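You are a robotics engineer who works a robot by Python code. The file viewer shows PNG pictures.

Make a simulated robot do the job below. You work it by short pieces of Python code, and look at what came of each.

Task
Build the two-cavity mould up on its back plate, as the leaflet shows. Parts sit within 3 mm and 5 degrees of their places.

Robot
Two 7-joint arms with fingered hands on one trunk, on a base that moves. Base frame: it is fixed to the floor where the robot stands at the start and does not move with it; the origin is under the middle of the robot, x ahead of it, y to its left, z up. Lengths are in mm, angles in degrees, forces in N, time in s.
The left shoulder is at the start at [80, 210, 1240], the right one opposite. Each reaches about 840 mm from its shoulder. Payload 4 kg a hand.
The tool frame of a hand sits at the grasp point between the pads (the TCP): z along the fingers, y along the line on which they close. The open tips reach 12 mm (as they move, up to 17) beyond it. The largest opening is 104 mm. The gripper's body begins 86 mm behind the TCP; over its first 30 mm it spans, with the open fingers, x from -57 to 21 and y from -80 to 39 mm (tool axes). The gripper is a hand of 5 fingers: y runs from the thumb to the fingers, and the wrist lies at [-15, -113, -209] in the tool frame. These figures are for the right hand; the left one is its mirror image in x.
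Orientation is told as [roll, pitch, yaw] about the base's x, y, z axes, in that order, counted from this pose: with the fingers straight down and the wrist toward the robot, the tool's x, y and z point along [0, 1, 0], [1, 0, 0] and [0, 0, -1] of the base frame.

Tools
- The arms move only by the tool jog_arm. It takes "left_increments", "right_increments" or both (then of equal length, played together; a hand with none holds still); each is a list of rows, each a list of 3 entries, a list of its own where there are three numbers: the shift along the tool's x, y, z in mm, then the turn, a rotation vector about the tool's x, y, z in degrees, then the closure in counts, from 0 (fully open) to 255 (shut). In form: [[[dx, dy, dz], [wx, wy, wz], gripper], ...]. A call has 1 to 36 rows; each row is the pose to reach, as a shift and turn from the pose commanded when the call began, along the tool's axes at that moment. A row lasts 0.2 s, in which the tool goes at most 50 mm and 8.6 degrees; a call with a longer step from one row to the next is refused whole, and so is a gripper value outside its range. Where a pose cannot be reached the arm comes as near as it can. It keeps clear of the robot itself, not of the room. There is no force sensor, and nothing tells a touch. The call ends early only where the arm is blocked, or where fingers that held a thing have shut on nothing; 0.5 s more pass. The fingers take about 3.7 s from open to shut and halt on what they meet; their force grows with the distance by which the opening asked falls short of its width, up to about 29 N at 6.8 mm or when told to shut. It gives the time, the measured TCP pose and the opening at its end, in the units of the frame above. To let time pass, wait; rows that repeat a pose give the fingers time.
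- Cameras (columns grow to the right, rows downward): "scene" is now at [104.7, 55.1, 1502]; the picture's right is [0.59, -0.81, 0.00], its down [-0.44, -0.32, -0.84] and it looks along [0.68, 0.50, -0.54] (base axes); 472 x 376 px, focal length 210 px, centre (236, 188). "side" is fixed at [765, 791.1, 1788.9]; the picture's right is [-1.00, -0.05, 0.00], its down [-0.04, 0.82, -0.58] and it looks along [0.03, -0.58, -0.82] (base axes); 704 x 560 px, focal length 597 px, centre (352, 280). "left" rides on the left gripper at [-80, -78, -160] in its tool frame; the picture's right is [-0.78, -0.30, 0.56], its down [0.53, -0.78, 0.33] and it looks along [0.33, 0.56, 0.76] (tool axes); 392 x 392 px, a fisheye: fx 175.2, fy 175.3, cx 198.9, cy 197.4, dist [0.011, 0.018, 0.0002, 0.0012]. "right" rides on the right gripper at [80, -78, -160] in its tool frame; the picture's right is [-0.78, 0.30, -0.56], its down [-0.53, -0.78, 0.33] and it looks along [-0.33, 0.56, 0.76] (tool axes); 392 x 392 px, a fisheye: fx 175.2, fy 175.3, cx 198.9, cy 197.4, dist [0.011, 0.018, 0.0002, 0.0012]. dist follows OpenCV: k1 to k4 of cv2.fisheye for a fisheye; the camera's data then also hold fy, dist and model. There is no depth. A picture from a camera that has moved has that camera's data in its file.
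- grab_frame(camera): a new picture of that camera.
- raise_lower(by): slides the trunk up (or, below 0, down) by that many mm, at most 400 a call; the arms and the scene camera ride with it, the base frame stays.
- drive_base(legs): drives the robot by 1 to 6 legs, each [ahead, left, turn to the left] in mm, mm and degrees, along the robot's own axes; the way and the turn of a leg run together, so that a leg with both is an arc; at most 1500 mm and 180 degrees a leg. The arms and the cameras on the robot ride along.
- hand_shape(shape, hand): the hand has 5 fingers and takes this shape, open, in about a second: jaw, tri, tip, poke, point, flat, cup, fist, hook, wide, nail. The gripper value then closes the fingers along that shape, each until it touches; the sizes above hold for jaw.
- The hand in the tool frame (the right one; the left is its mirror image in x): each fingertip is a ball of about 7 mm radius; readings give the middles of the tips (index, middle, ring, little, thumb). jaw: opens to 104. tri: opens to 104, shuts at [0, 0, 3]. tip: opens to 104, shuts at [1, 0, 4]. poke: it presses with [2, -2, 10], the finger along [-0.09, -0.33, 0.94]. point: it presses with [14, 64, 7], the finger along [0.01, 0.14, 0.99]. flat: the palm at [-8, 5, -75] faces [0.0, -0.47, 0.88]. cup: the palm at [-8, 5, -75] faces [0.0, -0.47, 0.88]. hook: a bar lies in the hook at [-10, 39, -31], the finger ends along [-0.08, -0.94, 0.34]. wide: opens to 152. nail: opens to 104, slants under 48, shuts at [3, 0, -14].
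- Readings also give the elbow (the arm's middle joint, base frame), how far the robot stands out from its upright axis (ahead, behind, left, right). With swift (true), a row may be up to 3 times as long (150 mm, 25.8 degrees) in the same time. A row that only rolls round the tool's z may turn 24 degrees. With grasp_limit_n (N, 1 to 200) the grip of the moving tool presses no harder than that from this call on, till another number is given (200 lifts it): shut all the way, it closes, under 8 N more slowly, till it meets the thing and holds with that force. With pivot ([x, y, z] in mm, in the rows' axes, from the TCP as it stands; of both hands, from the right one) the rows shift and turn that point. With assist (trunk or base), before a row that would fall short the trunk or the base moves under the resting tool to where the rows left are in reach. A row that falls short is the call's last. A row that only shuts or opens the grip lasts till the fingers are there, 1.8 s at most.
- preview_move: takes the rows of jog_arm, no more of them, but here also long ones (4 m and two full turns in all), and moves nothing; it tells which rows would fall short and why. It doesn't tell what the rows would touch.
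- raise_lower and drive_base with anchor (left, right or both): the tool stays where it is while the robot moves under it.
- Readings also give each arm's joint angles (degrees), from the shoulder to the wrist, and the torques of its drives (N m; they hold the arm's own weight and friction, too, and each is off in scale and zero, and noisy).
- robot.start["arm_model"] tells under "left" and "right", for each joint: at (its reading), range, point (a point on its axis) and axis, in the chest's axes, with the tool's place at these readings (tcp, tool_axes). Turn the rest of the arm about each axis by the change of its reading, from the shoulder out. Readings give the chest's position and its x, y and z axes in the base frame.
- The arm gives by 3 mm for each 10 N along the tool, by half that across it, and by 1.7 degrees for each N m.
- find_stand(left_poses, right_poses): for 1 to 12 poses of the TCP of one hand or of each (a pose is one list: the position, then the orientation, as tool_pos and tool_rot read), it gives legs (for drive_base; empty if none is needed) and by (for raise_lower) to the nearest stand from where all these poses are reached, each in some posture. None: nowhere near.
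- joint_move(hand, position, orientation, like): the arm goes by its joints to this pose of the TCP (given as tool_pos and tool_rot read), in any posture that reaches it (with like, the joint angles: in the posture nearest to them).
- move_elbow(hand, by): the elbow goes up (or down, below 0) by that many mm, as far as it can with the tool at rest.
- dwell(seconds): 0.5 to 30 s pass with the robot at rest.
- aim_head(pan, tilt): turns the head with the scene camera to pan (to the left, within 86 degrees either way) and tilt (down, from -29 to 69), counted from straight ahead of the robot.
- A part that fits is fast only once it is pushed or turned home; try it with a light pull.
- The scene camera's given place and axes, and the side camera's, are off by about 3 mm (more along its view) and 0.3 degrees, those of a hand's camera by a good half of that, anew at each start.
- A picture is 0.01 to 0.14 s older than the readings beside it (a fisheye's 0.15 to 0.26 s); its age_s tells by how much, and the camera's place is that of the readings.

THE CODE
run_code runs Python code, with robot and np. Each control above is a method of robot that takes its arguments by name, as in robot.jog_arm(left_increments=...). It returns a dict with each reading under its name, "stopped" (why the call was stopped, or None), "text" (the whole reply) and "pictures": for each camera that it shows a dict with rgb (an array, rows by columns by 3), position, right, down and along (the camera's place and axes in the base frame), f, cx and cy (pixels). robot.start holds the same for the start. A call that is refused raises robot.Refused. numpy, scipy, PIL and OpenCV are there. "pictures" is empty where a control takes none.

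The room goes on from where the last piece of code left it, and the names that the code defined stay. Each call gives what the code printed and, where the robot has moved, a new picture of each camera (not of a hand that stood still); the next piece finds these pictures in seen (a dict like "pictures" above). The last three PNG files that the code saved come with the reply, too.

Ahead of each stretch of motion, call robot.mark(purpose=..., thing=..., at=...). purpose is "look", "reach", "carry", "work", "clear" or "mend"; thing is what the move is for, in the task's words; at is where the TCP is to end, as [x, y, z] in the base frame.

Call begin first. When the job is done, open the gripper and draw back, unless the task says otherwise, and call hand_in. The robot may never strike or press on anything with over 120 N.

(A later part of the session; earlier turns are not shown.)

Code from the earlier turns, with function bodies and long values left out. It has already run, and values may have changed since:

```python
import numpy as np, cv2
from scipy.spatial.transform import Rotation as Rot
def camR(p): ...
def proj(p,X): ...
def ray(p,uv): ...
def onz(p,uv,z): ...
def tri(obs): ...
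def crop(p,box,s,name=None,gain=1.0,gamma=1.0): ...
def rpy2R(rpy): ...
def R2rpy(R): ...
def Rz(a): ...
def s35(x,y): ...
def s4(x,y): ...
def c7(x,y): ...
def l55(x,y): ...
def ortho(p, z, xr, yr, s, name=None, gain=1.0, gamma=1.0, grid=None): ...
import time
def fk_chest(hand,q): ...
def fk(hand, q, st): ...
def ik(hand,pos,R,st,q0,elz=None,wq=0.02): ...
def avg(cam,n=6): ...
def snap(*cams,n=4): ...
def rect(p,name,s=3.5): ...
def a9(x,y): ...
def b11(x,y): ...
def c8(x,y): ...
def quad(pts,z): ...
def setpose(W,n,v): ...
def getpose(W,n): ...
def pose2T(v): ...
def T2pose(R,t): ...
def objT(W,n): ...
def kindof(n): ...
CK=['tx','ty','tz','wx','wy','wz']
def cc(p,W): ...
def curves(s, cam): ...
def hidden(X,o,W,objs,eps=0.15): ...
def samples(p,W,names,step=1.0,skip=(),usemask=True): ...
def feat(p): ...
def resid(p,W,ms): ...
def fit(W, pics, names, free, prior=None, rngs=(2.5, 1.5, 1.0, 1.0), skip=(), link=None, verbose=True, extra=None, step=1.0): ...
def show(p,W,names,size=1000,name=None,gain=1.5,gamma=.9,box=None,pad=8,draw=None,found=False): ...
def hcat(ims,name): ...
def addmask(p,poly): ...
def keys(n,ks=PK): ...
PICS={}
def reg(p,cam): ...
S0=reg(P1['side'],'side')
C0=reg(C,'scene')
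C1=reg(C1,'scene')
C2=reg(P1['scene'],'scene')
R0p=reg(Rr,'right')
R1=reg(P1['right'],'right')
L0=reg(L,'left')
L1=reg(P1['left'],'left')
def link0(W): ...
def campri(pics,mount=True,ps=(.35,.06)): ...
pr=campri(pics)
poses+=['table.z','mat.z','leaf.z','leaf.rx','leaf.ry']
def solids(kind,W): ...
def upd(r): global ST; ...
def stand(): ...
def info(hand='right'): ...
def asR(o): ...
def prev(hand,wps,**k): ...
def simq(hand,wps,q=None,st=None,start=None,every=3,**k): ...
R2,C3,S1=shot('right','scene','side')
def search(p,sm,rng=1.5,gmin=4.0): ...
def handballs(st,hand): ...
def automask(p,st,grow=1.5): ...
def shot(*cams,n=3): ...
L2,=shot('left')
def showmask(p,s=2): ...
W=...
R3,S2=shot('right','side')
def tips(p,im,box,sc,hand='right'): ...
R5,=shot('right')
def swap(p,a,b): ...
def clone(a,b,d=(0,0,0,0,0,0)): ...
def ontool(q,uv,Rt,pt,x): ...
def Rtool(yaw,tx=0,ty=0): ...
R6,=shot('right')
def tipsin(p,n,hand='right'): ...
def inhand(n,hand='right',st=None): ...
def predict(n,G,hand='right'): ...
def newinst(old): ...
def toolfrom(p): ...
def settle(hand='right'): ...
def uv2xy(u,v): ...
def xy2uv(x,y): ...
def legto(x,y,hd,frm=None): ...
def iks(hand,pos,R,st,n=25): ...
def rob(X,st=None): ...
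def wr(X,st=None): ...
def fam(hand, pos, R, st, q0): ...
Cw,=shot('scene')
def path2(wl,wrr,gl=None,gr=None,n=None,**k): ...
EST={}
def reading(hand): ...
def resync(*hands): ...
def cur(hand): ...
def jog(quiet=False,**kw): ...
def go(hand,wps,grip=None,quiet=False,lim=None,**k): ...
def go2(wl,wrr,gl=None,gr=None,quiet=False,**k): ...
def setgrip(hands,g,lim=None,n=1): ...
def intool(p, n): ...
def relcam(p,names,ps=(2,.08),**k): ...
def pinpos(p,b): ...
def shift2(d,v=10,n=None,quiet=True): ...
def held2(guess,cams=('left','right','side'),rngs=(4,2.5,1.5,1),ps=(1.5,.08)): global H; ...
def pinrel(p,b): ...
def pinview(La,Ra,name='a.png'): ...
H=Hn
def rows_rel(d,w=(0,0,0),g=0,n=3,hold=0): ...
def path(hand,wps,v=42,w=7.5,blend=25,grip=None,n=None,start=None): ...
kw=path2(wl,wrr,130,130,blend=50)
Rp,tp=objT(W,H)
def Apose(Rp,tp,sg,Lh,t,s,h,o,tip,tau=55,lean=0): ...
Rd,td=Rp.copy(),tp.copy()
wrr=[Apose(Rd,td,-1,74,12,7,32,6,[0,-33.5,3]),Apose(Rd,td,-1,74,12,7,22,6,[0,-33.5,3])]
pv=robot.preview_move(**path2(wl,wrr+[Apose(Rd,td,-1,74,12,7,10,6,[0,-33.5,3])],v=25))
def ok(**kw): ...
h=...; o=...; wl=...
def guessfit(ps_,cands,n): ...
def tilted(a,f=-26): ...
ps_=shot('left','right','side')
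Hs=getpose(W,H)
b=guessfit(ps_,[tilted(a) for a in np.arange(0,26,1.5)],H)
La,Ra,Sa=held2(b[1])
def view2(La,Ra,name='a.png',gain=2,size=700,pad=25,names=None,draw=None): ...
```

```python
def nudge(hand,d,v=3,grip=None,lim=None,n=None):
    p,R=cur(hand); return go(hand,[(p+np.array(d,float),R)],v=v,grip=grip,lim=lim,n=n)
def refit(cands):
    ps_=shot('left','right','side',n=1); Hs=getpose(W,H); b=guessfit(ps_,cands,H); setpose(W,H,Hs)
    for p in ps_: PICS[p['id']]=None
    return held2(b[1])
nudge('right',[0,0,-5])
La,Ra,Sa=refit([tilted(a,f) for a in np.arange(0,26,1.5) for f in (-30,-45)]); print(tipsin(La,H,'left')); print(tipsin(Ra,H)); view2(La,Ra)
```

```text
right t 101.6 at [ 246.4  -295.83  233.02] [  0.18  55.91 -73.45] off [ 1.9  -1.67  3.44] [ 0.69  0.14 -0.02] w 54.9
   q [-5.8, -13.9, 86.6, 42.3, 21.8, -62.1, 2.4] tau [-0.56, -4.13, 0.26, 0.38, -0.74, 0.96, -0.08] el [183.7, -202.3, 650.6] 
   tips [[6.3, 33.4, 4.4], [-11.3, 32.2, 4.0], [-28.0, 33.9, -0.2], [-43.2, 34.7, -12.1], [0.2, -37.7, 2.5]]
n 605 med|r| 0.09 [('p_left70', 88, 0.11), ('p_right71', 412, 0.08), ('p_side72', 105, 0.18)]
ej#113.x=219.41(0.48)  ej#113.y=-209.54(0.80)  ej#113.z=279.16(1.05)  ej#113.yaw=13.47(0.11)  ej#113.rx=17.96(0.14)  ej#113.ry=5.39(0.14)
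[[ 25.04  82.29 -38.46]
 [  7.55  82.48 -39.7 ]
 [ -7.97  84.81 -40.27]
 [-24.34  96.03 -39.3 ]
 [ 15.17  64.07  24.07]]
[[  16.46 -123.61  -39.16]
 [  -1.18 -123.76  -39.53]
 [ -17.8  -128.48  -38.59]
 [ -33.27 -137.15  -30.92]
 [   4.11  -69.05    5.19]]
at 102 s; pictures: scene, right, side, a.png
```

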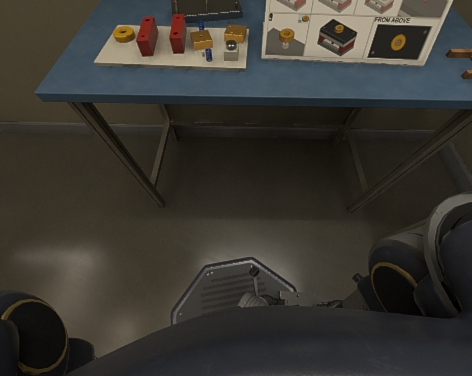

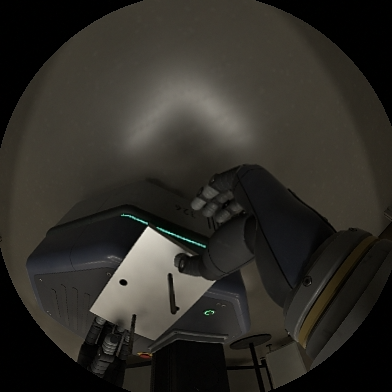

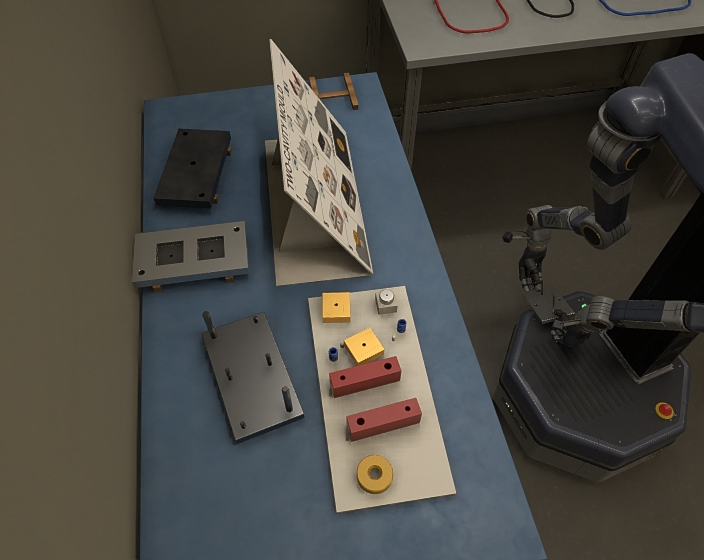

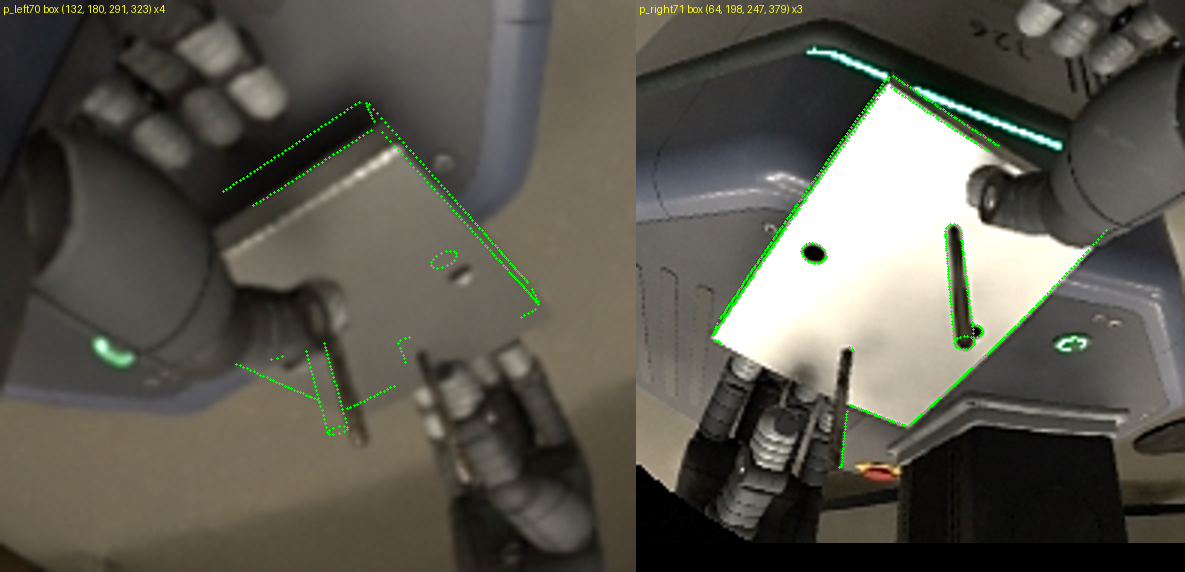

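```python
pp=campri([La,Ra],mount=False,ps=(1.5,.08))
for k in pp: W[k]=0
fit(W,[Ra],[H],keys(H),rngs=(4,3,2,1),skip=('bot','ver'))
fit(W,[La,Ra,Sa],[H],list(pp)+keys(H),pp,rngs=(2.5,2,1.5,1),skip=('bot','ver'),verbose=2)
def tipsv(p,n):
    Ro,to=intool(p,n); return (np.array(p['st'][p['cam']+'_fingertips'])-to)@Ro
print(tipsv(La,H)); print(tipsv(Ra,H)); view2(La,Ra)
Rp,tp=objT(W,H); print('edge',tp+Rp@[20,74,-12])
```

```text
n 404 med|r| 0.08 [('p_right71', 404, 0.08)]
ej#113.x=222.19(0.13)  ej#113.y=-213.31(0.17)  ej#113.z=277.90(0.15)  ej#113.yaw=13.41(0.08)  ej#113.rx=18.08(0.11)  ej#113.ry=5.56(0.12)
n 684 med|r| 0.11 [('p_left70', 157, 0.16), ('p_right71', 406, 0.08), ('p_side72', 121, 0.18)]
p_left70.tx=1.72(0.44)  p_left70.ty=3.01(0.49)  p_left70.tz=-0.61(1.12)  p_left70.wx=0.01(0.08)  p_left70.wy=0.01(0.08)  p_left70.wz=0.02(0.08)  p_right71.tx=1.55(0.70)  p_right71.ty=-0.55(0.60)  p_right71.tz=-1.39(0.87)  p_right71.wx=-0.01(0.08)  p_right71.wy=0.06(0.08)  p_right71.wz=-0.02(0.08)  ej#113.x=222.08(0.42)  ej#113.y=-215.34(0.69)  ej#113.z=278.97(0.94)  ej#113.yaw=13.47(0.11)  ej#113.rx=17.99(0.13)  ej#113.ry=5.71(0.13)
[[ 24.7   87.14 -34.63]
 [  7.23  87.3  -35.96]
 [ -8.3   89.6  -36.62]
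 [-24.69 100.81 -35.76]
 [ 14.52  69.05  27.9 ]]
[[  16.05 -118.68  -38.21]
 [  -1.59 -118.87  -38.63]
 [ -18.2  -123.62  -37.75]
 [ -33.67 -132.32  -30.12]
 [   3.45  -64.14    6.08]]
edge [ 222.87 -138.36  288.58]
at 102 s; pictures: a.png
```

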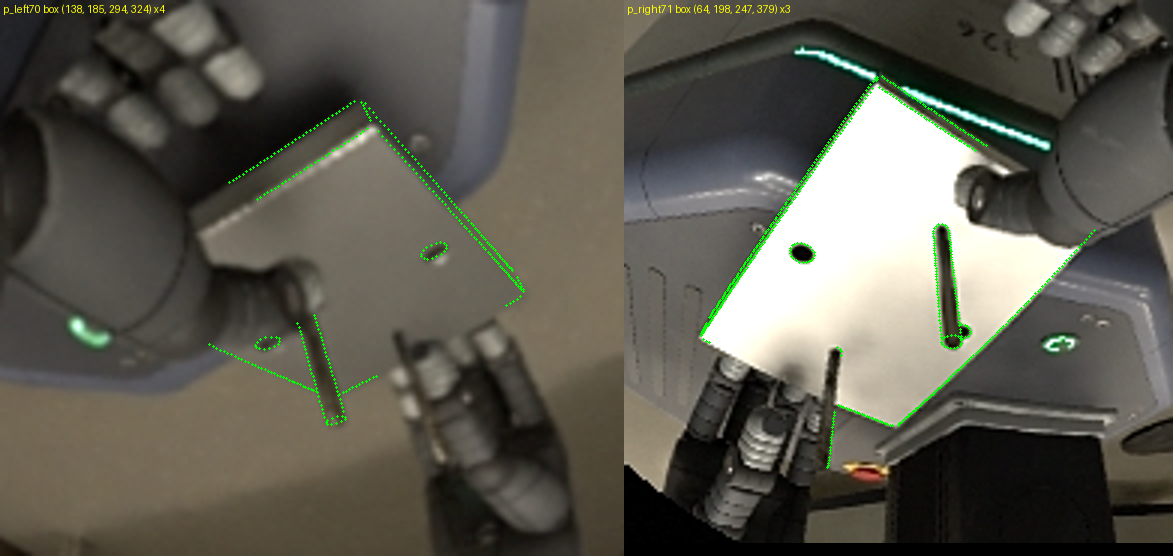

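```python
yaw=W[H+'.yaw']; EST['left']=(intool(La,None)[0],EST['left'][1])
RLA=Rtool(yaw+1.5+90,55); e=tp+Rp@[21,74,-12]; f=e+Rz(yaw)@[0,-12,0]; f[2]=td[2]-12+22
tg=f-RLA@[0,18,4]; mid=f+Rz(yaw)@[0,10,0]-RLA@[0,29,4]
rows=path('left',[(mid,RLA),(tg,RLA)],grip=203,n=7,blend=5); print(ok(left_increments=rows),ok(left_increments=rows[:3]))
jog(left_increments=path('left',[(mid+[0,0,1],RLA)],grip=203,n=5))
rows=path('left',[(tg,RLA)],v=6); print(robot.preview_move(left_increments=rows)['text'][:150])
jog(left_increments=rows)
nudge('right',[0,0,2.5])
c0=getpose(W,H)
La,Ra,Sa=refit([c0+[0,0,-.8*a,0,-a,-k*a] for a in np.arange(0,9,1.) for k in (0,.4,.8)]); print(tipsv(La,H)); print(tipsv(Ra,H)); view2(La,Ra)
```

```text
False True
left t 103.4 at [ 226.67 -151.11  295.56] [  0.18  54.83 105.37] off [-1.08  1.83 -3.84] [0.14 0.15 0.25] w 19.7
   q [32.4, -28.8, -72.5, 55.6, -17.8, -39.3, 128.6] tau [-0.2, -6.33, -2.01, 5.44, 0.27, 0.4, -0.06] el [-22.5, 83.9, 680.0] 
   tips [[-6.3, 17.6, 4.8], [11.1, 16.4, 3.9], [27.0, 18.2, -0.3], [43.0, 20.7, -12.4], [0.2, -18.2, 2.5]]
every row is in reach
left fingertips at the last pose, as now bent (base frame): [[231.0, -147.0, 271.0], [214.0, -151.0, 272.0], [198.0, -152.0, 273
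left t 104.5 at [ 227.76 -155.97  287.55] [  0.19  54.93 104.89] off [-0.69  0.6  -1.85] [ 0.04  0.12 -0.24] w 19.3
   q [35.9, -27.5, -76.9, 51.7, -17.7, -37.8, 129.9] tau [-0.21, -6.07, -2.1, 5.52, 0.2, 0.23, -0.04] el [-10.5, 86.4, 680.1] 
   tips [[-6.3, 17.6, 4.8], [11.1, 16.4, 3.9], [27.0, 18.2, -0.3], [43.0, 20.7, -12.4], [0.2, -18.2, 2.5]]
right t 105.3 at [ 246.35 -295.24  234.64] [ -0.01  55.9  -73.69] off [ 1.09 -0.42  1.18] [ 0.37  0.18 -0.09] w 49.8
   q [-4.8, -13.8, 86.0, 42.9, 21.3, -62.5, 2.6] tau [0.01, -3.43, 0.02, 1.13, -0.78, 1.32, -0.11] el [180.5, -196.2, 652.0] 
   tips [[6.3, 33.4, 4.4], [-11.3, 32.2, 4.0], [-28.0, 33.9, -0.2], [-43.2, 34.7, -12.1], [0.3, -33.1, 4.0]]
n 683 med|r| 0.09 [('p_left76', 192, 0.19), ('p_right77', 385, 0.07), ('p_side78', 106, 0.1)]
ej#114.x=222.93(0.40)  ej#114.y=-215.34(0.69)  ej#114.z=279.17(0.92)  ej#114.yaw=12.05(0.11)  ej#114.rx=20.19(0.13)  ej#114.ry=6.60(0.13)
[[ 26.69  56.2  -25.87]
 [  9.22  56.02 -26.17]
 [ -6.71  59.87 -28.38]
 [-23.21  71.51 -29.3 ]
 [ 17.12  48.98   8.56]]
[[  17.12 -118.09  -34.75]
 [  -0.51 -118.6   -35.3 ]
 [ -17.04 -123.61  -34.35]
 [ -32.43 -132.25  -26.48]
 [   3.87  -64.84    3.28]]
at 105 s; pictures: scene, left, side, a.png
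```

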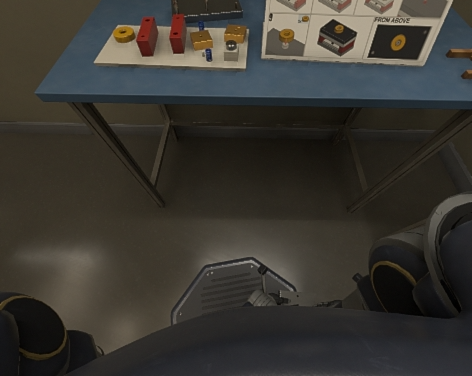

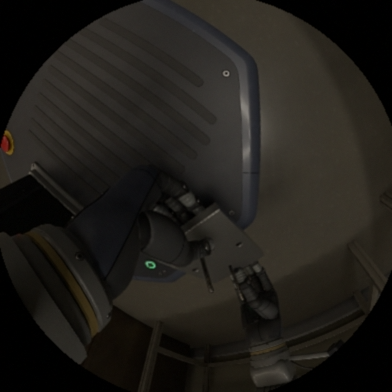

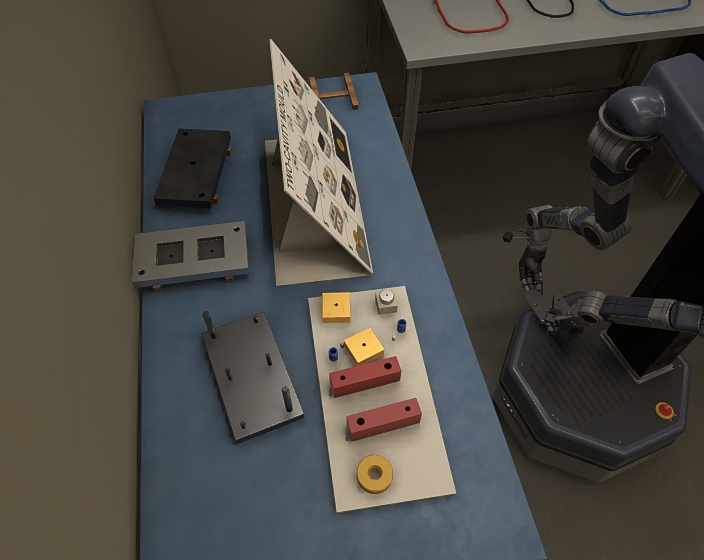

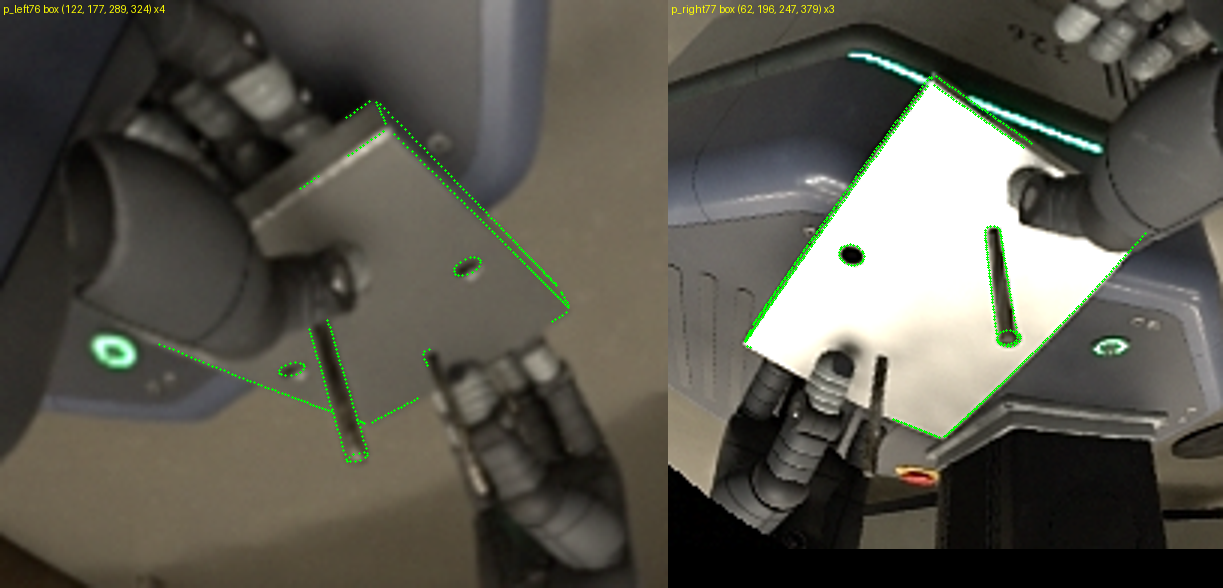

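```python
nudge('right',[0,0,11],v=3)
setgrip('left',255,lim=12)
out=Rz(W[H+'.yaw'])@[0,-1,0]
pl,Rl=cur('left'); pr_,Rr_=cur('right')
kw=path2([(pl+out*24+[0,0,1],Rl)],[(pr_+out*26,Rr_)],v=7); print(robot.preview_move(**kw)['text'][:120])
jog(**kw)
c0=getpose(W,H)
La,Ra,Sa=refit([c0+[*(out*24)[:2],dz,1,-a,-6] for a in np.arange(0,10,1.5) for dz in (-4,-7,-10,-13)]); print(tipsv(La,H)); print(tipsv(Ra,H)); view2(La,Ra)
```

```text
right t 106.7 at [ 244.81 -293.87  242.77] [  0.22  55.27 -73.44] off [-0.89  1.13 -2.16] [-0.34 -0.19  0.01] w 45.8
   q [5.5, -13.1, 79.2, 47.3, 18.8, -64.4, 1.6] tau [-0.5, -2.87, 0.57, 2.19, -0.12, -0.29, -0.05] el [180.3, -183.1, 652.2] 
   tips [[6.3, 33.4, 4.4], [-11.3, 32.2, 4.0], [-28.0, 33.9, -0.2], [-43.2, 34.7, -12.1], [-0.4, -25.2, 2.0]]
left t 108.7 at [ 227.66 -155.43  288.  ] [ -0.29  55.23 104.45] off [-0.51  0.91 -0.66] [-0.2  -0.27 -0.19] w 11.1
   q [35.1, -27.4, -76.5, 52.0, -17.3, -37.4, 129.9] tau [0.86, -5.01, -1.69, 5.39, 0.05, 0.21, 0.06] el [-11.1, 85.6, 679.4] 
   tips [[-6.3, 17.6, 4.8], [10.7, 17.0, 3.8], [26.7, 15.4, 0.1], [44.0, 18.0, -12.1], [-0.8, -6.2, 2.9]]
every row is in reach
left fingertips at the last pose, as now bent (base frame): [[236.0, -170.0, 272.0], [220.0, -175.
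left t 110.2 at [ 233.06 -176.95  288.64] [ -0.15  54.98 104.65] off [ 0.08  2.49 -0.75] [ 0.1  -0.02 -0.03] w 10.3
   q [42.2, -26.4, -88.7, 47.2, -19.0, -37.4, 137.4] tau [0.63, -7.78, -2.67, 5.54, 0.19, 0.59, -0.05] el [2.9, 81.8, 671.1] 
   tips [[-6.3, 17.6, 4.8], [11.1, 16.2, 4.4], [26.7, 15.4, 0.1], [43.2, 16.9, -11.7], [-0.9, -4.5, 1.7]]
right t 110.2 at [ 250.66 -319.65  242.93] [  0.12  55.22 -73.52] off [-0.11  0.32 -1.14] [-0.27 -0.07  0.01] w 51.1
   q [-14.4, -16.4, 91.8, 42.2, 25.2, -63.3, 3.6] tau [-0.18, -4.0, 0.27, 2.96, -0.12, -0.4, -0.03] el [175.4, -217.3, 655.9] 
   tips [[6.3, 33.4, 4.4], [-11.3, 32.2, 4.0], [-28.0, 33.9, -0.2], [-43.2, 34.7, -12.1], [0.5, -33.0, 3.3]]
n 573 med|r| 0.11 [('p_left82', 109, 0.19), ('p_right83', 362, 0.09), ('p_side84', 102, 0.2)]
ej#115.x=231.60(0.45)  ej#115.y=-232.34(0.74)  ej#115.z=274.19(0.97)  ej#115.yaw=13.89(0.11)  ej#115.rx=20.31(0.18)  ej#115.ry=4.60(0.21)
[[ 23.17  51.79 -20.58]
 [  5.71  51.57 -20.43]
 [-10.04  55.29 -19.74]
 [-26.79  66.84 -19.44]
 [ 16.17  49.09   1.12]]
[[   7.91 -117.22  -21.04]
 [  -9.73 -117.2   -21.17]
 [ -26.39 -121.69  -19.78]
 [ -41.84 -129.77  -11.45]
 [  -2.66  -63.61   17.15]]
at 110 s; pictures: scene, right, left, side, a.png
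```

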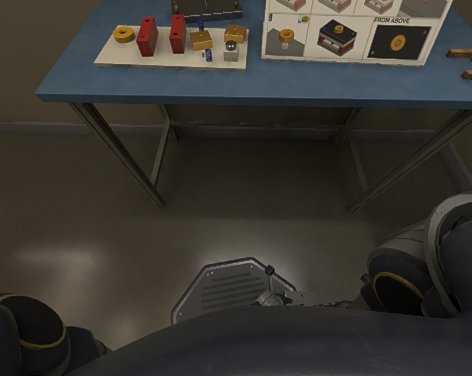

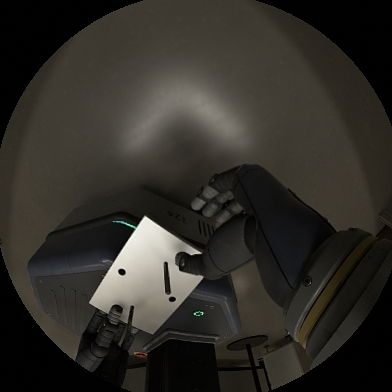

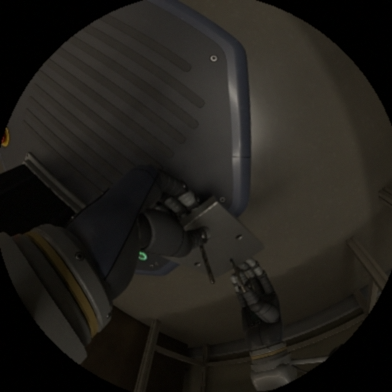

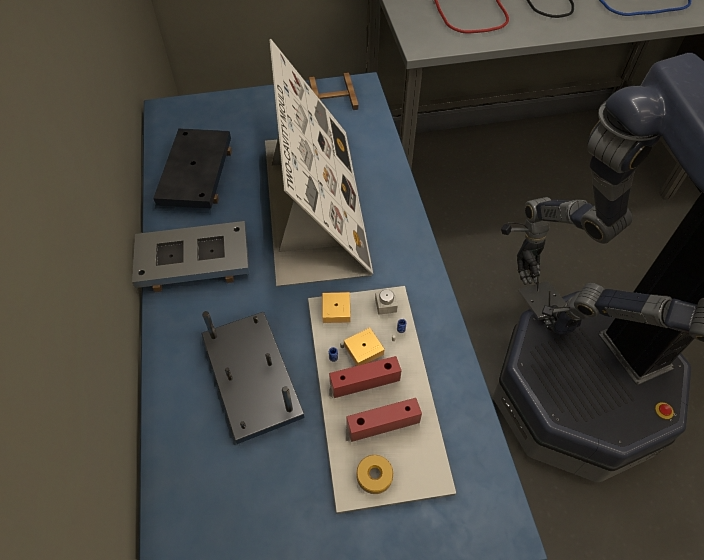

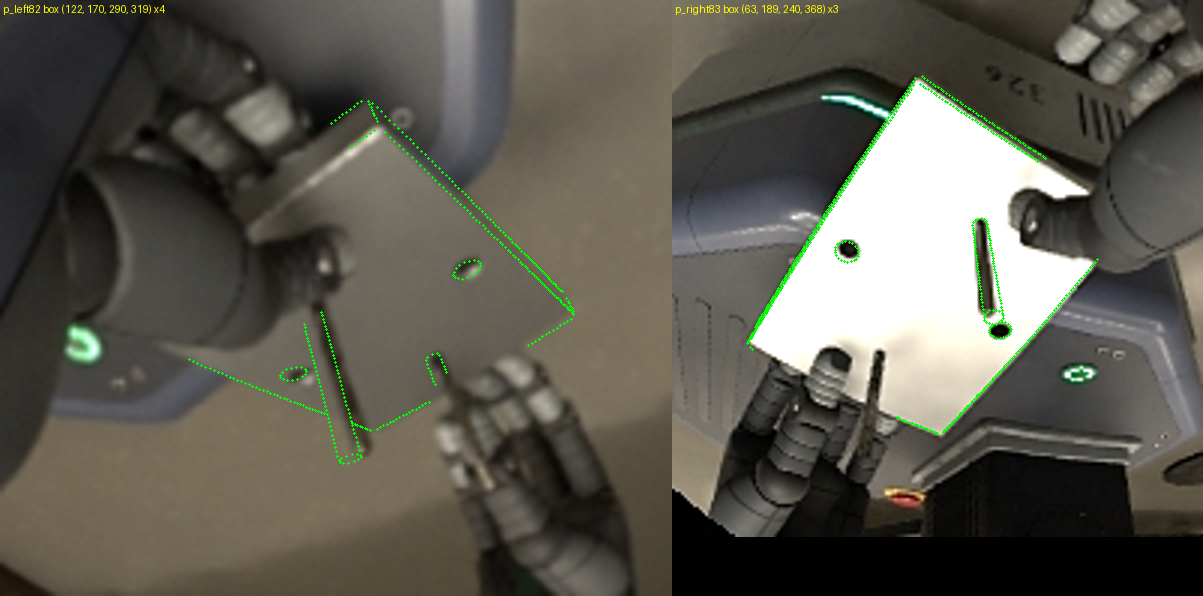

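```python
allp=[p for p in PICS.values() if p is not None]
for p in allp: swap(p,'ej#111','ej#110')
deck=[p for p in allp if 'ej#105' in p['objs'] or 'ej#110' in p['objs']]
tabl=[S0,C0,C1,C2,R0p,R1,L0,L1,R2,C3,L2,R3,R5,R6,PICS['p_right26'],PICS['p_side27'],PICS['p_scene28'],PICS['p_left29'],Cw]
print([p['id'] for p in deck])
for p in deck:
    if p['cam']!='side': p['objs']=[n for n in p['objs'] if kindof(n)=='ej']
    else: p['objs']=[n for n in p['objs'] if kindof(n)=='ej']
    p['skip']=('bot','ver')
Cw['objs']=[n for n in Cw['objs'] if kindof(n)!='ej']
for p in (PICS['p_right26'],PICS['p_side27'],PICS['p_scene28'],PICS['p_left29']): p['objs']=[n for n in p['objs'] if n!='ej#d']
pr2={k:v for k,v in pr.items() if not k.startswith('p_')}; pr2.update(campri(deck+tabl,ps=(.9,.1)))
names=sorted({n for p in deck+tabl for n in p['objs']})
poses2=poses+keys('leaf#1',['x','y','yaw'])+keys('ej#1',['x','y','z','yaw'])+keys('ej#105',['x','y','z','yaw'])+keys('ej#110',['x','y','yaw'])
def link1(W):
    link0(W); W['ej#110.z']=W['ej#105.z']
    for k in('z','rx','ry'): W['leaf#1.'+k]=W['leaf.'+k]
for n in ('ej#105','ej#110','ej#1'): W[n+'.rx']=W[n+'.ry']=0
W['sp_r']=4.8; pr2['sp_r']=(4.8,.1)
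t=time.time(); sd=fit(W,deck+tabl,names,list(pr2)+poses2,pr2,rngs=(2.5,1.5,1),link=link1,step=1.5,skip=(('mat','bot'),('mat','ver'))); print(time.time()-t)
for p in deck+tabl:
    if p['cam']!='side': print(p['id'],camR(p).T@[W[p['id']+'.'+k] for k in CK[:3]],np.array([W[p['id']+'.'+k] for k in CK[3:]]))
```

```text
['p_left31', 'p_right32', 'p_side33', 'p_left34', 'p_side35', 'p_left36', 'p_right37', 'p_side38', 'p_left39', 'p_right40', 'p_left55', 'p_right56', 'p_side57', 'p_left58', 'p_right59', 'p_side60', 'p_left61', 'p_right62', 'p_side63']
n 23452 med|r| 0.11 [('p_left31', 235, 0.11), ('p_right32', 57, 0.04), ('p_side33', 140, 0.09), ('p_left34', 177, 0.1), ('p_side35', 76, 0.08), ('p_left36', 229, 0.07), ('p_right37', 202, 0.07), ('p_side38', 99, 0.09), ('p_left39', 257, 0.09), ('p_right40', 211, 0.08), ('p_left55', 195, 0.1), ('p_right56', 233, 0.08), ('p_side57', 109, 0.1), ('p_left58', 223, 0.1), ('p_right59', 245, 0.09), ('p_side60', 165, 0.08), ('p_left61', 139, 0.11), ('p_right62', 254, 0.15), ('p_side63', 107, 0.15), ('p_side0', 2799, 0.1), ('p_scene1', 831, 0.11), ('p_scene2', 979, 0.11), ('p_scene3', 849, 0.1), ('p_right4', 878, 0.12), ('p_right5', 432, 0.08), ('p_left6', 910, 0.1), ('p_left7', 714, 0.11), ('p_right8', 941, 0.1), ('p_scene9', 1066, 0.11), ('p_left11', 881, 0.11), ('p_right12', 1048, 0.11), ('p_right15', 1016, 0.09), ('p_right18', 1023, 0.13), ('p_right26', 346, 0.09), ('p_side27', 2717, 0.1), ('p_scene28', 847, 0.1), ('p_left29', 816, 0.11), ('p_scene30', 1006, 0.15)]
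side.tx=-0.94(0.83)  side.ty=-1.40(0.70)  side.tz=0.11(1.01)  side.wx=-0.13(0.02)  side.wy=0.01(0.03)  side.wz=-0.05(0.03)  scene.tx=-2.13(0.64)  scene.ty=-5.52(0.69)  scene.tz=6.33(0.79)  scene.wx=-0.05(0.05)  scene.wy=-0.27(0.05)  scene.wz=-0.00(0.05)  right.tx=2.07(0.41)  right.ty=0.98(0.36)  right.tz=3.05(0.58)  right.wx=0.11(0.04)  right.wy=-0.14(0.04)  right.wz=0.07(0.04)  left.tx=1.66(0.46)  left.ty=0.51(0.41)  left.tz=-0.54(0.62)  left.wx=-0.05(0.05)  left.wy=0.08(0.05)  left.wz=0.09(0.05)  Pa=59.83(0.07)  Pb=110.04(0.10)  back_t=19.09(0.20)  ha=39.97(0.11)  hb=93.02(0.13)  da=40.06(0.16)  ga=36.13(0.08)  pil_r=5.88(0.08)  pil_h=78.30(0.40)  dow_r=3.74(0.16)  dow_h=15.40(0.46)  gui_r=3.84(0.11)  gui_h=35.18(0.42)  ej_a=49.95(0.06)  ej_b=73.67(0.09)  ej_t=11.15(0.36)  pb=40.03(0.06)  ejp_h=56.03(0.18)  ri_a=59.84(0.11)  ri_b=14.75(0.05)  ri_t=40.02(0.14)  ri_o=0.02(0.13)  ri_R=6.41(0.12)  ri_r=4.52(0.14)  cav_t=19.63(0.25)  cav_r=6.23(0.19)  po_a=27.97(0.14)  po_b=26.80(0.12)  top_t=21.92(0.29)  top_cr=6.24(0.38)  top_r=6.13(0.27)  in_a=25.48(0.09)  in_b=27.02(0.08)  in_t=20.36(0.16)  in_r=3.48(0.16)  sp_R=7.96(0.08)  sp_h=26.34(0.23)  sp_r=4.86(0.09)  rg_R=28.23(0.09)  rg_h=15.93(0.25)  rg_r=11.59(0.15)  bu_R=13.95(0.12)  bu_h=10.01(0.33)  st_a=17.89(0.13)  st_b=17.80(0.16)  st_t=24.03(0.25)  mat_a=94.79(0.10)  mat_b=199.87(0.18)  tab_a=298.93(0.22)  tab_b=598.77(0.51)  lf_a=150.31(0.14)  lf_b=210.15(0.18)  bat=17.25(0.30)  ej_hr=4.77(0.06)  ejp_r=2.60(0.03)  back.x=966.45(0.48)  back.y=328.04(0.49)  back.yaw=25.61(0.06)  cav#0.x=1119.61(0.49)  cav#0.y=80.03(0.51)  cav#0.yaw=-78.21(0.07)  top#0.x=1162.31(0.52)  top#0.y=-160.59(0.57)  top#0.yaw=-1.60(0.09)  riser#A0.x=764.34(0.46)  riser#A0.y=334.94(0.42)  riser#A0.yaw=198.58(0.10)  riser#B0.x=731.01(0.49)  riser#B0.y=410.40(0.44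)  riser#B0.yaw=18.67(0.10)  ins#A0.x=823.79(0.42)  ins#A0.y=189.58(0.41)  ins#A0.yaw=4.34(0.33)  ins#B0.x=768.76(0.43)  ins#B0.y=272.00(0.41)  ins#B0.yaw=121.87(0.32)  stand.x=730.08(0.40)  stand.y=174.37(0.39)  stand.yaw=11.00(0.54)  bush#0.x=730.53(0.41)  bush#0.y=174.78(0.39)  spring#A0.x=822.68(0.46)  spring#A0.y=290.64(0.45)  spring#B0.x=701.37(0.42)  spring#B0.y=226.19(0.40)  ring#0.x=742.51(0.53)  ring#0.y=496.84(0.49)  mat.x=747.17(0.45)  mat.y=341.21(0.42)  mat.yaw=11.49(0.05)  ej#0.x=868.23(0.41)  ej#0.y=-431.36(0.48)  ej#0.yaw=100.79(0.08)  leaf.x=834.57(0.35)  leaf.y=-107.95(0.39)  leaf.yaw=0.94(0.05)  table.x=914.49(0.40)  table.y=93.23(0.51)  table.yaw=13.72(0.04)  table.z=819.20(0.60)  mat.z=830.00(0.61)  leaf.z=956.00(0.60)  leaf.rx=-0.01(0.03)  leaf.ry=-59.95(0.04)  leaf#1.x=868.43(0.38)  leaf#1.y=-94.24(0.42)  leaf#1.yaw=10.56(0.06)  ej#1.x=873.46(0.43)  ej#1.y=-459.12(0.50)  ej#1.z=847.42(0.64)  ej#1.yaw=102.99(0.07)  ej#105.x=216.11(0.31)  ej#105.y=-206.23(0.36)  ej#105.z=262.22(0.56)  ej#105.yaw=16.70(0.07)  ej#110.x=217.39(0.30)  ej#110.y=-209.11(0.35)  ej#110.yaw=16.47(0.07)
68.75319647789001
p_left31 [-0.08 -0.74  0.83] [ 0.06 -0.01 -0.01]
p_right32 [ 0.59  0.46 -0.37] [0.04 0.02 0.03]
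p_left34 [-0.12 -0.75  0.12] [ 0.01  0.   -0.03]
p_left36 [-0.87 -0.02 -1.1 ] [-0.04  0.06 -0.05]
p_right37 [ 0.74  0.25 -0.47] [-0.    0.05  0.06]
p_left39 [-0.64  1.03 -0.13] [-0.02  0.06  0.  ]
p_right40 [0.12 0.25 0.87] [-0.    0.03  0.01]
p_left55 [-0.01  0.29  1.08] [-0.   -0.04 -0.03]
p_right56 [-0.75 -0.68  0.06] [-0.01 -0.01 -0.07]
p_left58 [-0.07 -0.62 -0.05] [ 0.04 -0.03  0.02]
p_right59 [ 0.56 -0.1   0.46] [-0.01  0.01 -0.03]
p_left61 [-0.04  0.47  0.32] [-0.02 -0.    0.09]
p_right62 [-0.6  -0.04 -0.91] [0.12 0.05 0.04]
p_scene1 [ 0.5   0.04 -0.29] [-0.05  0.01  0.04]
p_scene2 [0.5  0.52 0.41] [ 0.01  0.02 -0.02]
p_scene3 [ 0.18 -0.1   0.11] [ 0.02 -0.02 -0.04]
p_right4 [ 0.19 -0.06 -0.47] [-0.14  0.03 -0.07]
p_right5 [-0.97 -0.17  0.63] [ 0.01 -0.02 -0.07]
p_left6 [-0.33  0.07 -0.26] [0.03 0.   0.05]
p_left7 [-0.2   1.09  0.48] [-0.05  0.01 -0.05]
p_right8 [ 0.06 -0.22 -0.89] [ 0.02 -0.04  0.09]
p_scene9 [0.11 0.26 0.  ] [ 0.02 -0.01 -0.02]
p_left11 [ 0.16 -0.5  -0.77] [ 0.    0.02 -0.  ]
p_right12 [ 0.17  0.15 -0.39] [ 0.05 -0.1   0.03]
p_right15 [ 0.26 -0.13 -0.72] [-0.1   0.05 -0.03]
p_right18 [-0.06  0.16  1.58] [ 0.1  -0.12  0.12]
p_right26 [ 0.15 -0.66  0.24] [-0.03 -0.01 -0.06]
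p_scene28 [0.27 0.19 0.04] [ 0.03 -0.01 -0.03]
p_left29 [ 0.16  0.4  -0.71] [-0.03 -0.03  0.04]
p_scene30 [-0.13 -0.65  0.18] [-0.03 -0.02  0.07]
at 110 s; pictures: none, as the robot has not moved
```

```python
import pickle
def save(): pickle.dump(W,open('W.pkl','wb'))
save()
def held2(guess,cams=('left','right','side'),first='right',ps=(1.,.08),skip=('bot','ver'),ref=(),rng0=(5,4,3,2,2,1.5),pics=None):
    global H
    if pics is None: H=newinst(H); ps_=shot(*cams)
    else: ps_=pics
    setpose(W,H,guess); pp=campri([p for p in ps_ if p['cam']!='side'],mount=False,ps=ps)
    for k in pp: W[k]=0
    fit(W,[p for p in ps_ if first is None or p['cam']==first],[H],keys(H),rngs=rng0,skip=skip,verbose=0)
    fit(W,ps_,[H]+list(ref),list(pp)+keys(H),pp,rngs=(2.5,2,1.5,1,1),skip=skip); return ps_
held2(getpose(W,H),pics=[La,Ra,Sa]); print(tipsv(La,H)); print(tipsv(Ra,H)); view2(La,Ra)
Rp,tp=objT(W,H); yaw=W[H+'.yaw']; EST['right']=(intool(Ra,None)[0],EST['right'][1])
RRA=Rtool(yaw+.5-90,55); f=tp+Rp@[9,-74+9,-11.5-7.5]; tg=f-RRA@[0,17,4]
print(rob(f),'thumb in plate',Rp.T@(tg+RRA@[0,-18,3]-tp))
print(robot.preview_move(right_increments=path('right',[(tg,RRA)],v=10))['text'][:300])
```

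```text
n 673 med|r| 0.07 [('p_left82', 196, 0.08), ('p_right83', 375, 0.06), ('p_side84', 102, 0.1)]
ej#115.x=231.05(0.34)  ej#115.y=-233.95(0.55)  ej#115.z=270.67(0.67)  ej#115.yaw=13.83(0.10)  ej#115.rx=20.46(0.13)  ej#115.ry=6.72(0.13)
[[ 23.83  57.4  -16.55]
 [  6.38  57.16 -17.03]
 [ -9.39  60.87 -16.92]
 [-26.14  72.41 -17.25]
 [ 16.06  54.76   4.89]]
[[   8.86 -116.95  -17.92]
 [  -8.77 -116.94  -18.72]
 [ -25.46 -121.44  -17.93]
 [ -41.2  -129.51  -10.16]
 [  -3.14  -63.25   19.71]]
[  29.9  -304.81  229.28] thumb in plate [  6.42 -36.74   1.51]
every row is in reach
right fingertips at the last pose, as now bent (base frame): [[257.0, -292.0, 216.0], [241.0, -296.0, 216.0], [225.0, -304.0, 218.0], [213.0, -318.0, 224.0], [242.0, -257.0, 271.0]]
at 110 s; pictures: scene, side, a.png
```

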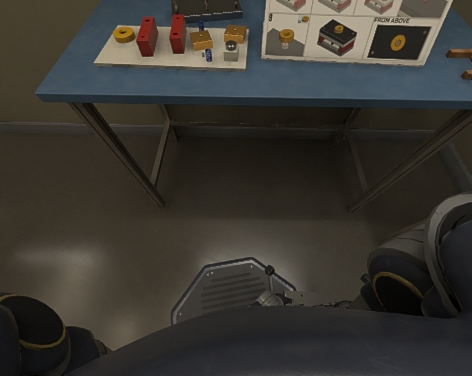

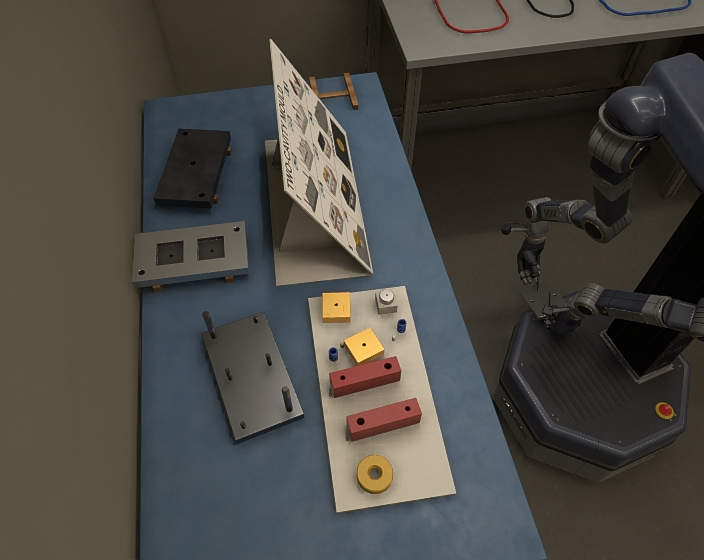

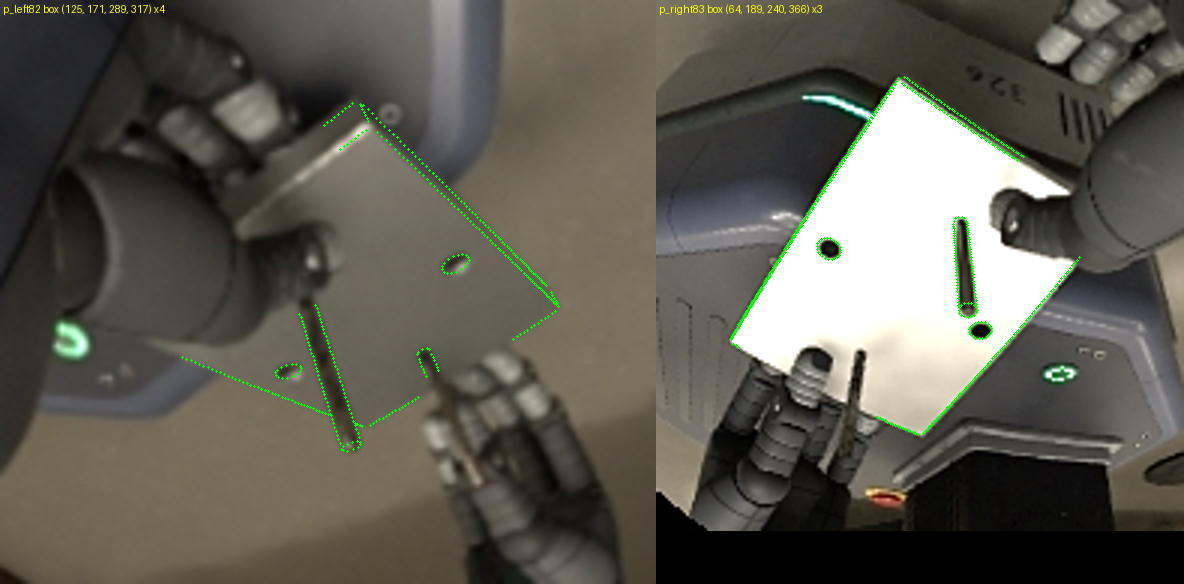

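```python
RRA=Rtool(yaw+.5-90,68); f=tp+Rp@[15,-74+7,-11.5-13]; tg=f-RRA@[0,23,4]
print(rob(f),'thumb in plate',Rp.T@(tg+RRA@[0,-24,3]-tp))
pre=tg+Rp@[0,-22,2]
rows=path('right',[(pre,RRA),(tg,RRA)],v=8,w=3,grip=175,blend=8); pv=robot.preview_move(right_increments=rows); print(pv['text'][:200]); assert 'every row' in pv['text']
jog(right_increments=rows)
La,Ra,Sa=held2(getpose(W,H)); print(tipsv(La,H)); print(tipsv(Ra,H)); view2(La,Ra)
```

```text
[  35.17 -305.6   222.81] thumb in plate [ 10.72 -36.01  10.59]
every row is in reach
right fingertips at the last pose, as now bent (base frame): [[261.0, -285.0, 214.0], [244.0, -290.0, 214.0], [229.0, -298.0, 214.0], [217.0, -313.0, 218.0], [249.0, -263.0, 275.
right t 112.4 at [ 253.98 -278.56  245.61] [ -0.31  67.73 -75.78] off [-0.36 -0.14 -0.02] [-0.29  0.05  0.18] w 33.7
   q [-33.5, -19.1, 98.9, 30.3, 36.7, -68.2, 6.0] tau [-0.54, -6.09, 0.43, 1.5, -0.12, -0.82, -0.01] el [187.1, -248.7, 658.7] 
   tips [[6.0, 22.7, 4.6], [-10.9, 23.0, 3.9], [-27.7, 23.5, -0.8], [-42.2, 25.7, -12.0], [1.0, -23.3, 3.0]]
n 533 med|r| 0.08 [('p_left85', 169, 0.1), ('p_right86', 282, 0.06), ('p_side87', 82, 0.09)]
ej#116.x=229.56(0.35)  ej#116.y=-234.17(0.55)  ej#116.z=270.01(0.67)  ej#116.yaw=13.35(0.11)  ej#116.rx=20.35(0.14)  ej#116.ry=5.95(0.14)
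[[ 24.36  56.97 -16.14]
 [  6.9   56.62 -16.36]
 [ -8.89  60.23 -16.01]
 [-25.72  71.66 -16.1 ]
 [ 16.29  53.35   6.88]]
[[ 22.29 -65.61 -23.83]
 [  5.45 -66.64 -25.16]
 [-11.46 -70.74 -23.93]
 [-26.28 -80.74 -19.34]
 [ 13.48 -35.75  10.44]]
at 112 s; pictures: scene, right, side, a.png
```

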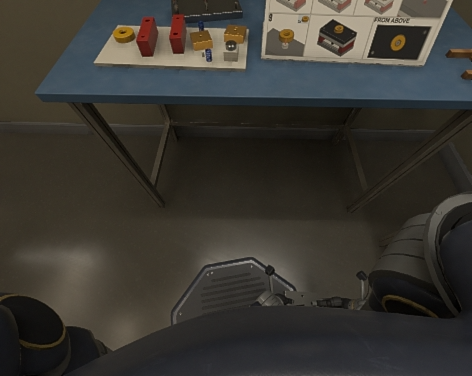

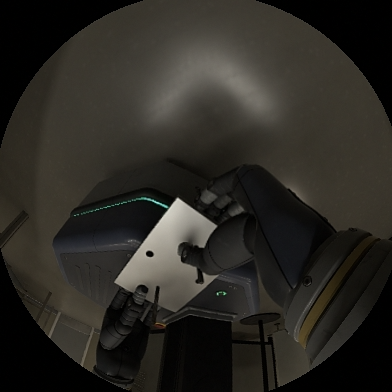

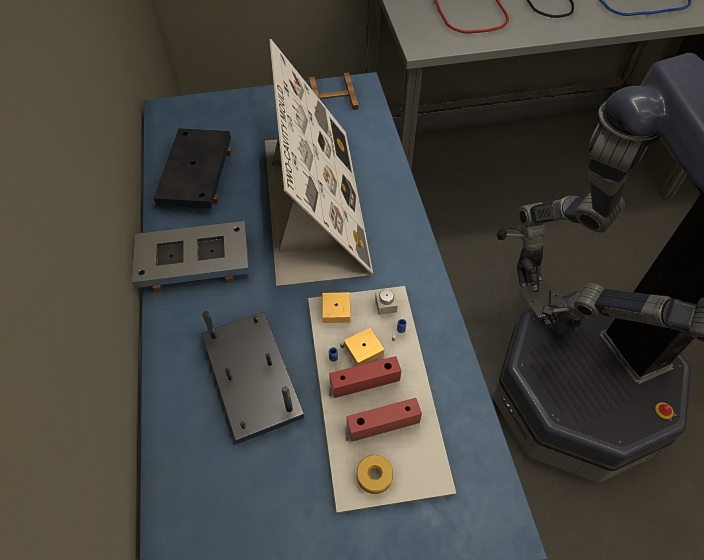

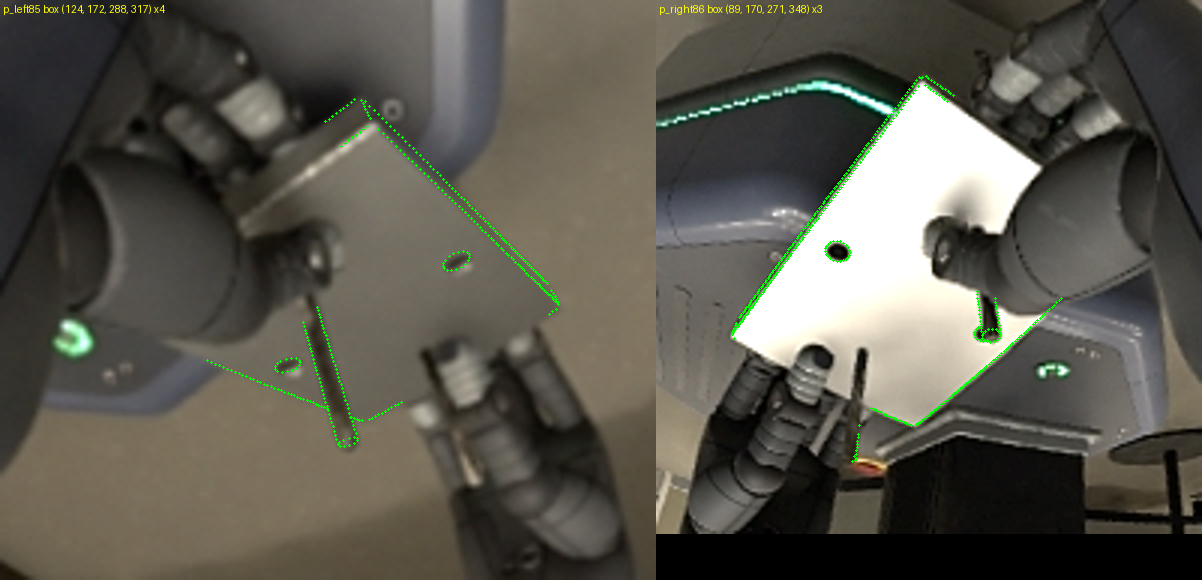

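```python
Rp,tp=objT(W,H)
EST['left']=(intool(La,None)[0],EST['left'][1]); EST['right']=(intool(Ra,None)[0],EST['right'][1])
EL=tp+Rp@[0,73.7,-11.3]; ER=tp+Rp@[0,-73.7,-11.3]; yaw=np.degrees(np.arctan2(*(EL-ER)[1::-1]))-90; print(yaw)
pl,Rl=cur('left'); pr_,Rr_=cur('right')
e0=Rr_.T@(ER-pr_); R1_=Rtool(yaw-90,55); e1=np.array([0,18.5,4])-R1_.T@Rz(yaw)@[13,8.5,-10.3]; print(e0,e1)
wl=[];wrr=[]
for s in np.linspace(.15,1,7):
    a=20.35*(1-s); up=np.array([0,0,12*s]); E=EL+up+Rz(yaw)@[0,-147.4*np.cos(np.radians(a)),-147.4*np.sin(np.radians(a))]
    R=Rtool(yaw-90,68-13*s); k=min(1,s*2.5); wrr.append((E-R@(e0*(1-k)+e1*k),R)); wl.append((pl+up,Rl))
kw=path2(wl,wrr,n=12,blend=5)
for i in range(12):
    kw['left_increments'][i][2]=255 if i<3 else (222 if i<7 else 202); kw['right_increments'][i][2]=187 if i<3 else 200
assert ok(**kw); jog(**kw)
g=[*(EL+[0,0,12+11.3]+Rz(yaw)@[0,-73.7,0]),yaw,0,0]
La,Ra,Sa=held2(g); print(tipsv(La,H)); print(tipsv(Ra,H)); view2(La,Ra)
```

```text
13.354852580313889
[-15.14  17.15 -11.02] [-13.    14.94  -8.87]
left t 115.3 at [ 231.97 -177.24  299.84] [ -0.23  54.99 104.5 ] off [-1.17  1.02 -1.74] [ 0.06 -0.06 -0.11] w 20.3
   q [38.7, -26.4, -87.1, 51.1, -18.4, -40.0, 137.6] tau [0.25, -7.32, -2.7, 6.65, 0.46, 0.78, -0.01] el [-8.1, 84.9, 672.9] 
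   tips [[-5.9, 21.8, 3.1], [10.4, 19.3, 4.1], [28.0, 20.4, -0.3], [43.2, 21.7, -11.2], [-0.3, -11.4, 2.9]]
right t 115.3 at [ 254.05 -288.54  303.73] [  0.32  54.94 -76.66] off [-0.55 -0.13 -0.53] [-0.02 -0.19 -0.28] w 22.4
   q [30.0, -18.1, 54.2, 67.6, 20.7, -75.6, 8.9] tau [-0.74, -2.08, 0.67, 3.14, -0.05, -1.08, -0.02] el [151.0, -153.7, 662.1] 
   tips [[5.9, 20.0, 3.9], [-11.4, 18.4, 4.1], [-27.6, 20.2, -0.1], [-41.5, 22.4, -12.7], [0.2, -19.0, 2.5]]
n 632 med|r| 0.08 [('p_left88', 260, 0.07), ('p_right89', 253, 0.08), ('p_side90', 119, 0.11)]
ej#117.x=229.22(0.30)  ej#117.y=-236.81(0.50)  ej#117.z=303.84(0.61)  ej#117.yaw=12.89(0.09)  ej#117.rx=-2.03(0.13)  ej#117.ry=3.44(0.11)
[[ 23.59  67.69 -18.14]
 [  7.31  64.89 -17.76]
 [-10.49  68.53 -17.08]
 [-26.28  77.55 -12.53]
 [ 16.95  47.7    8.12]]
[[ 20.36 -63.24 -19.57]
 [  3.01 -62.28 -19.42]
 [-13.19 -66.86 -19.66]
 [-27.32 -78.69 -15.52]
 [ 12.48 -43.2   13.47]]
at 116 s; pictures: scene, right, left, side, a.png
```

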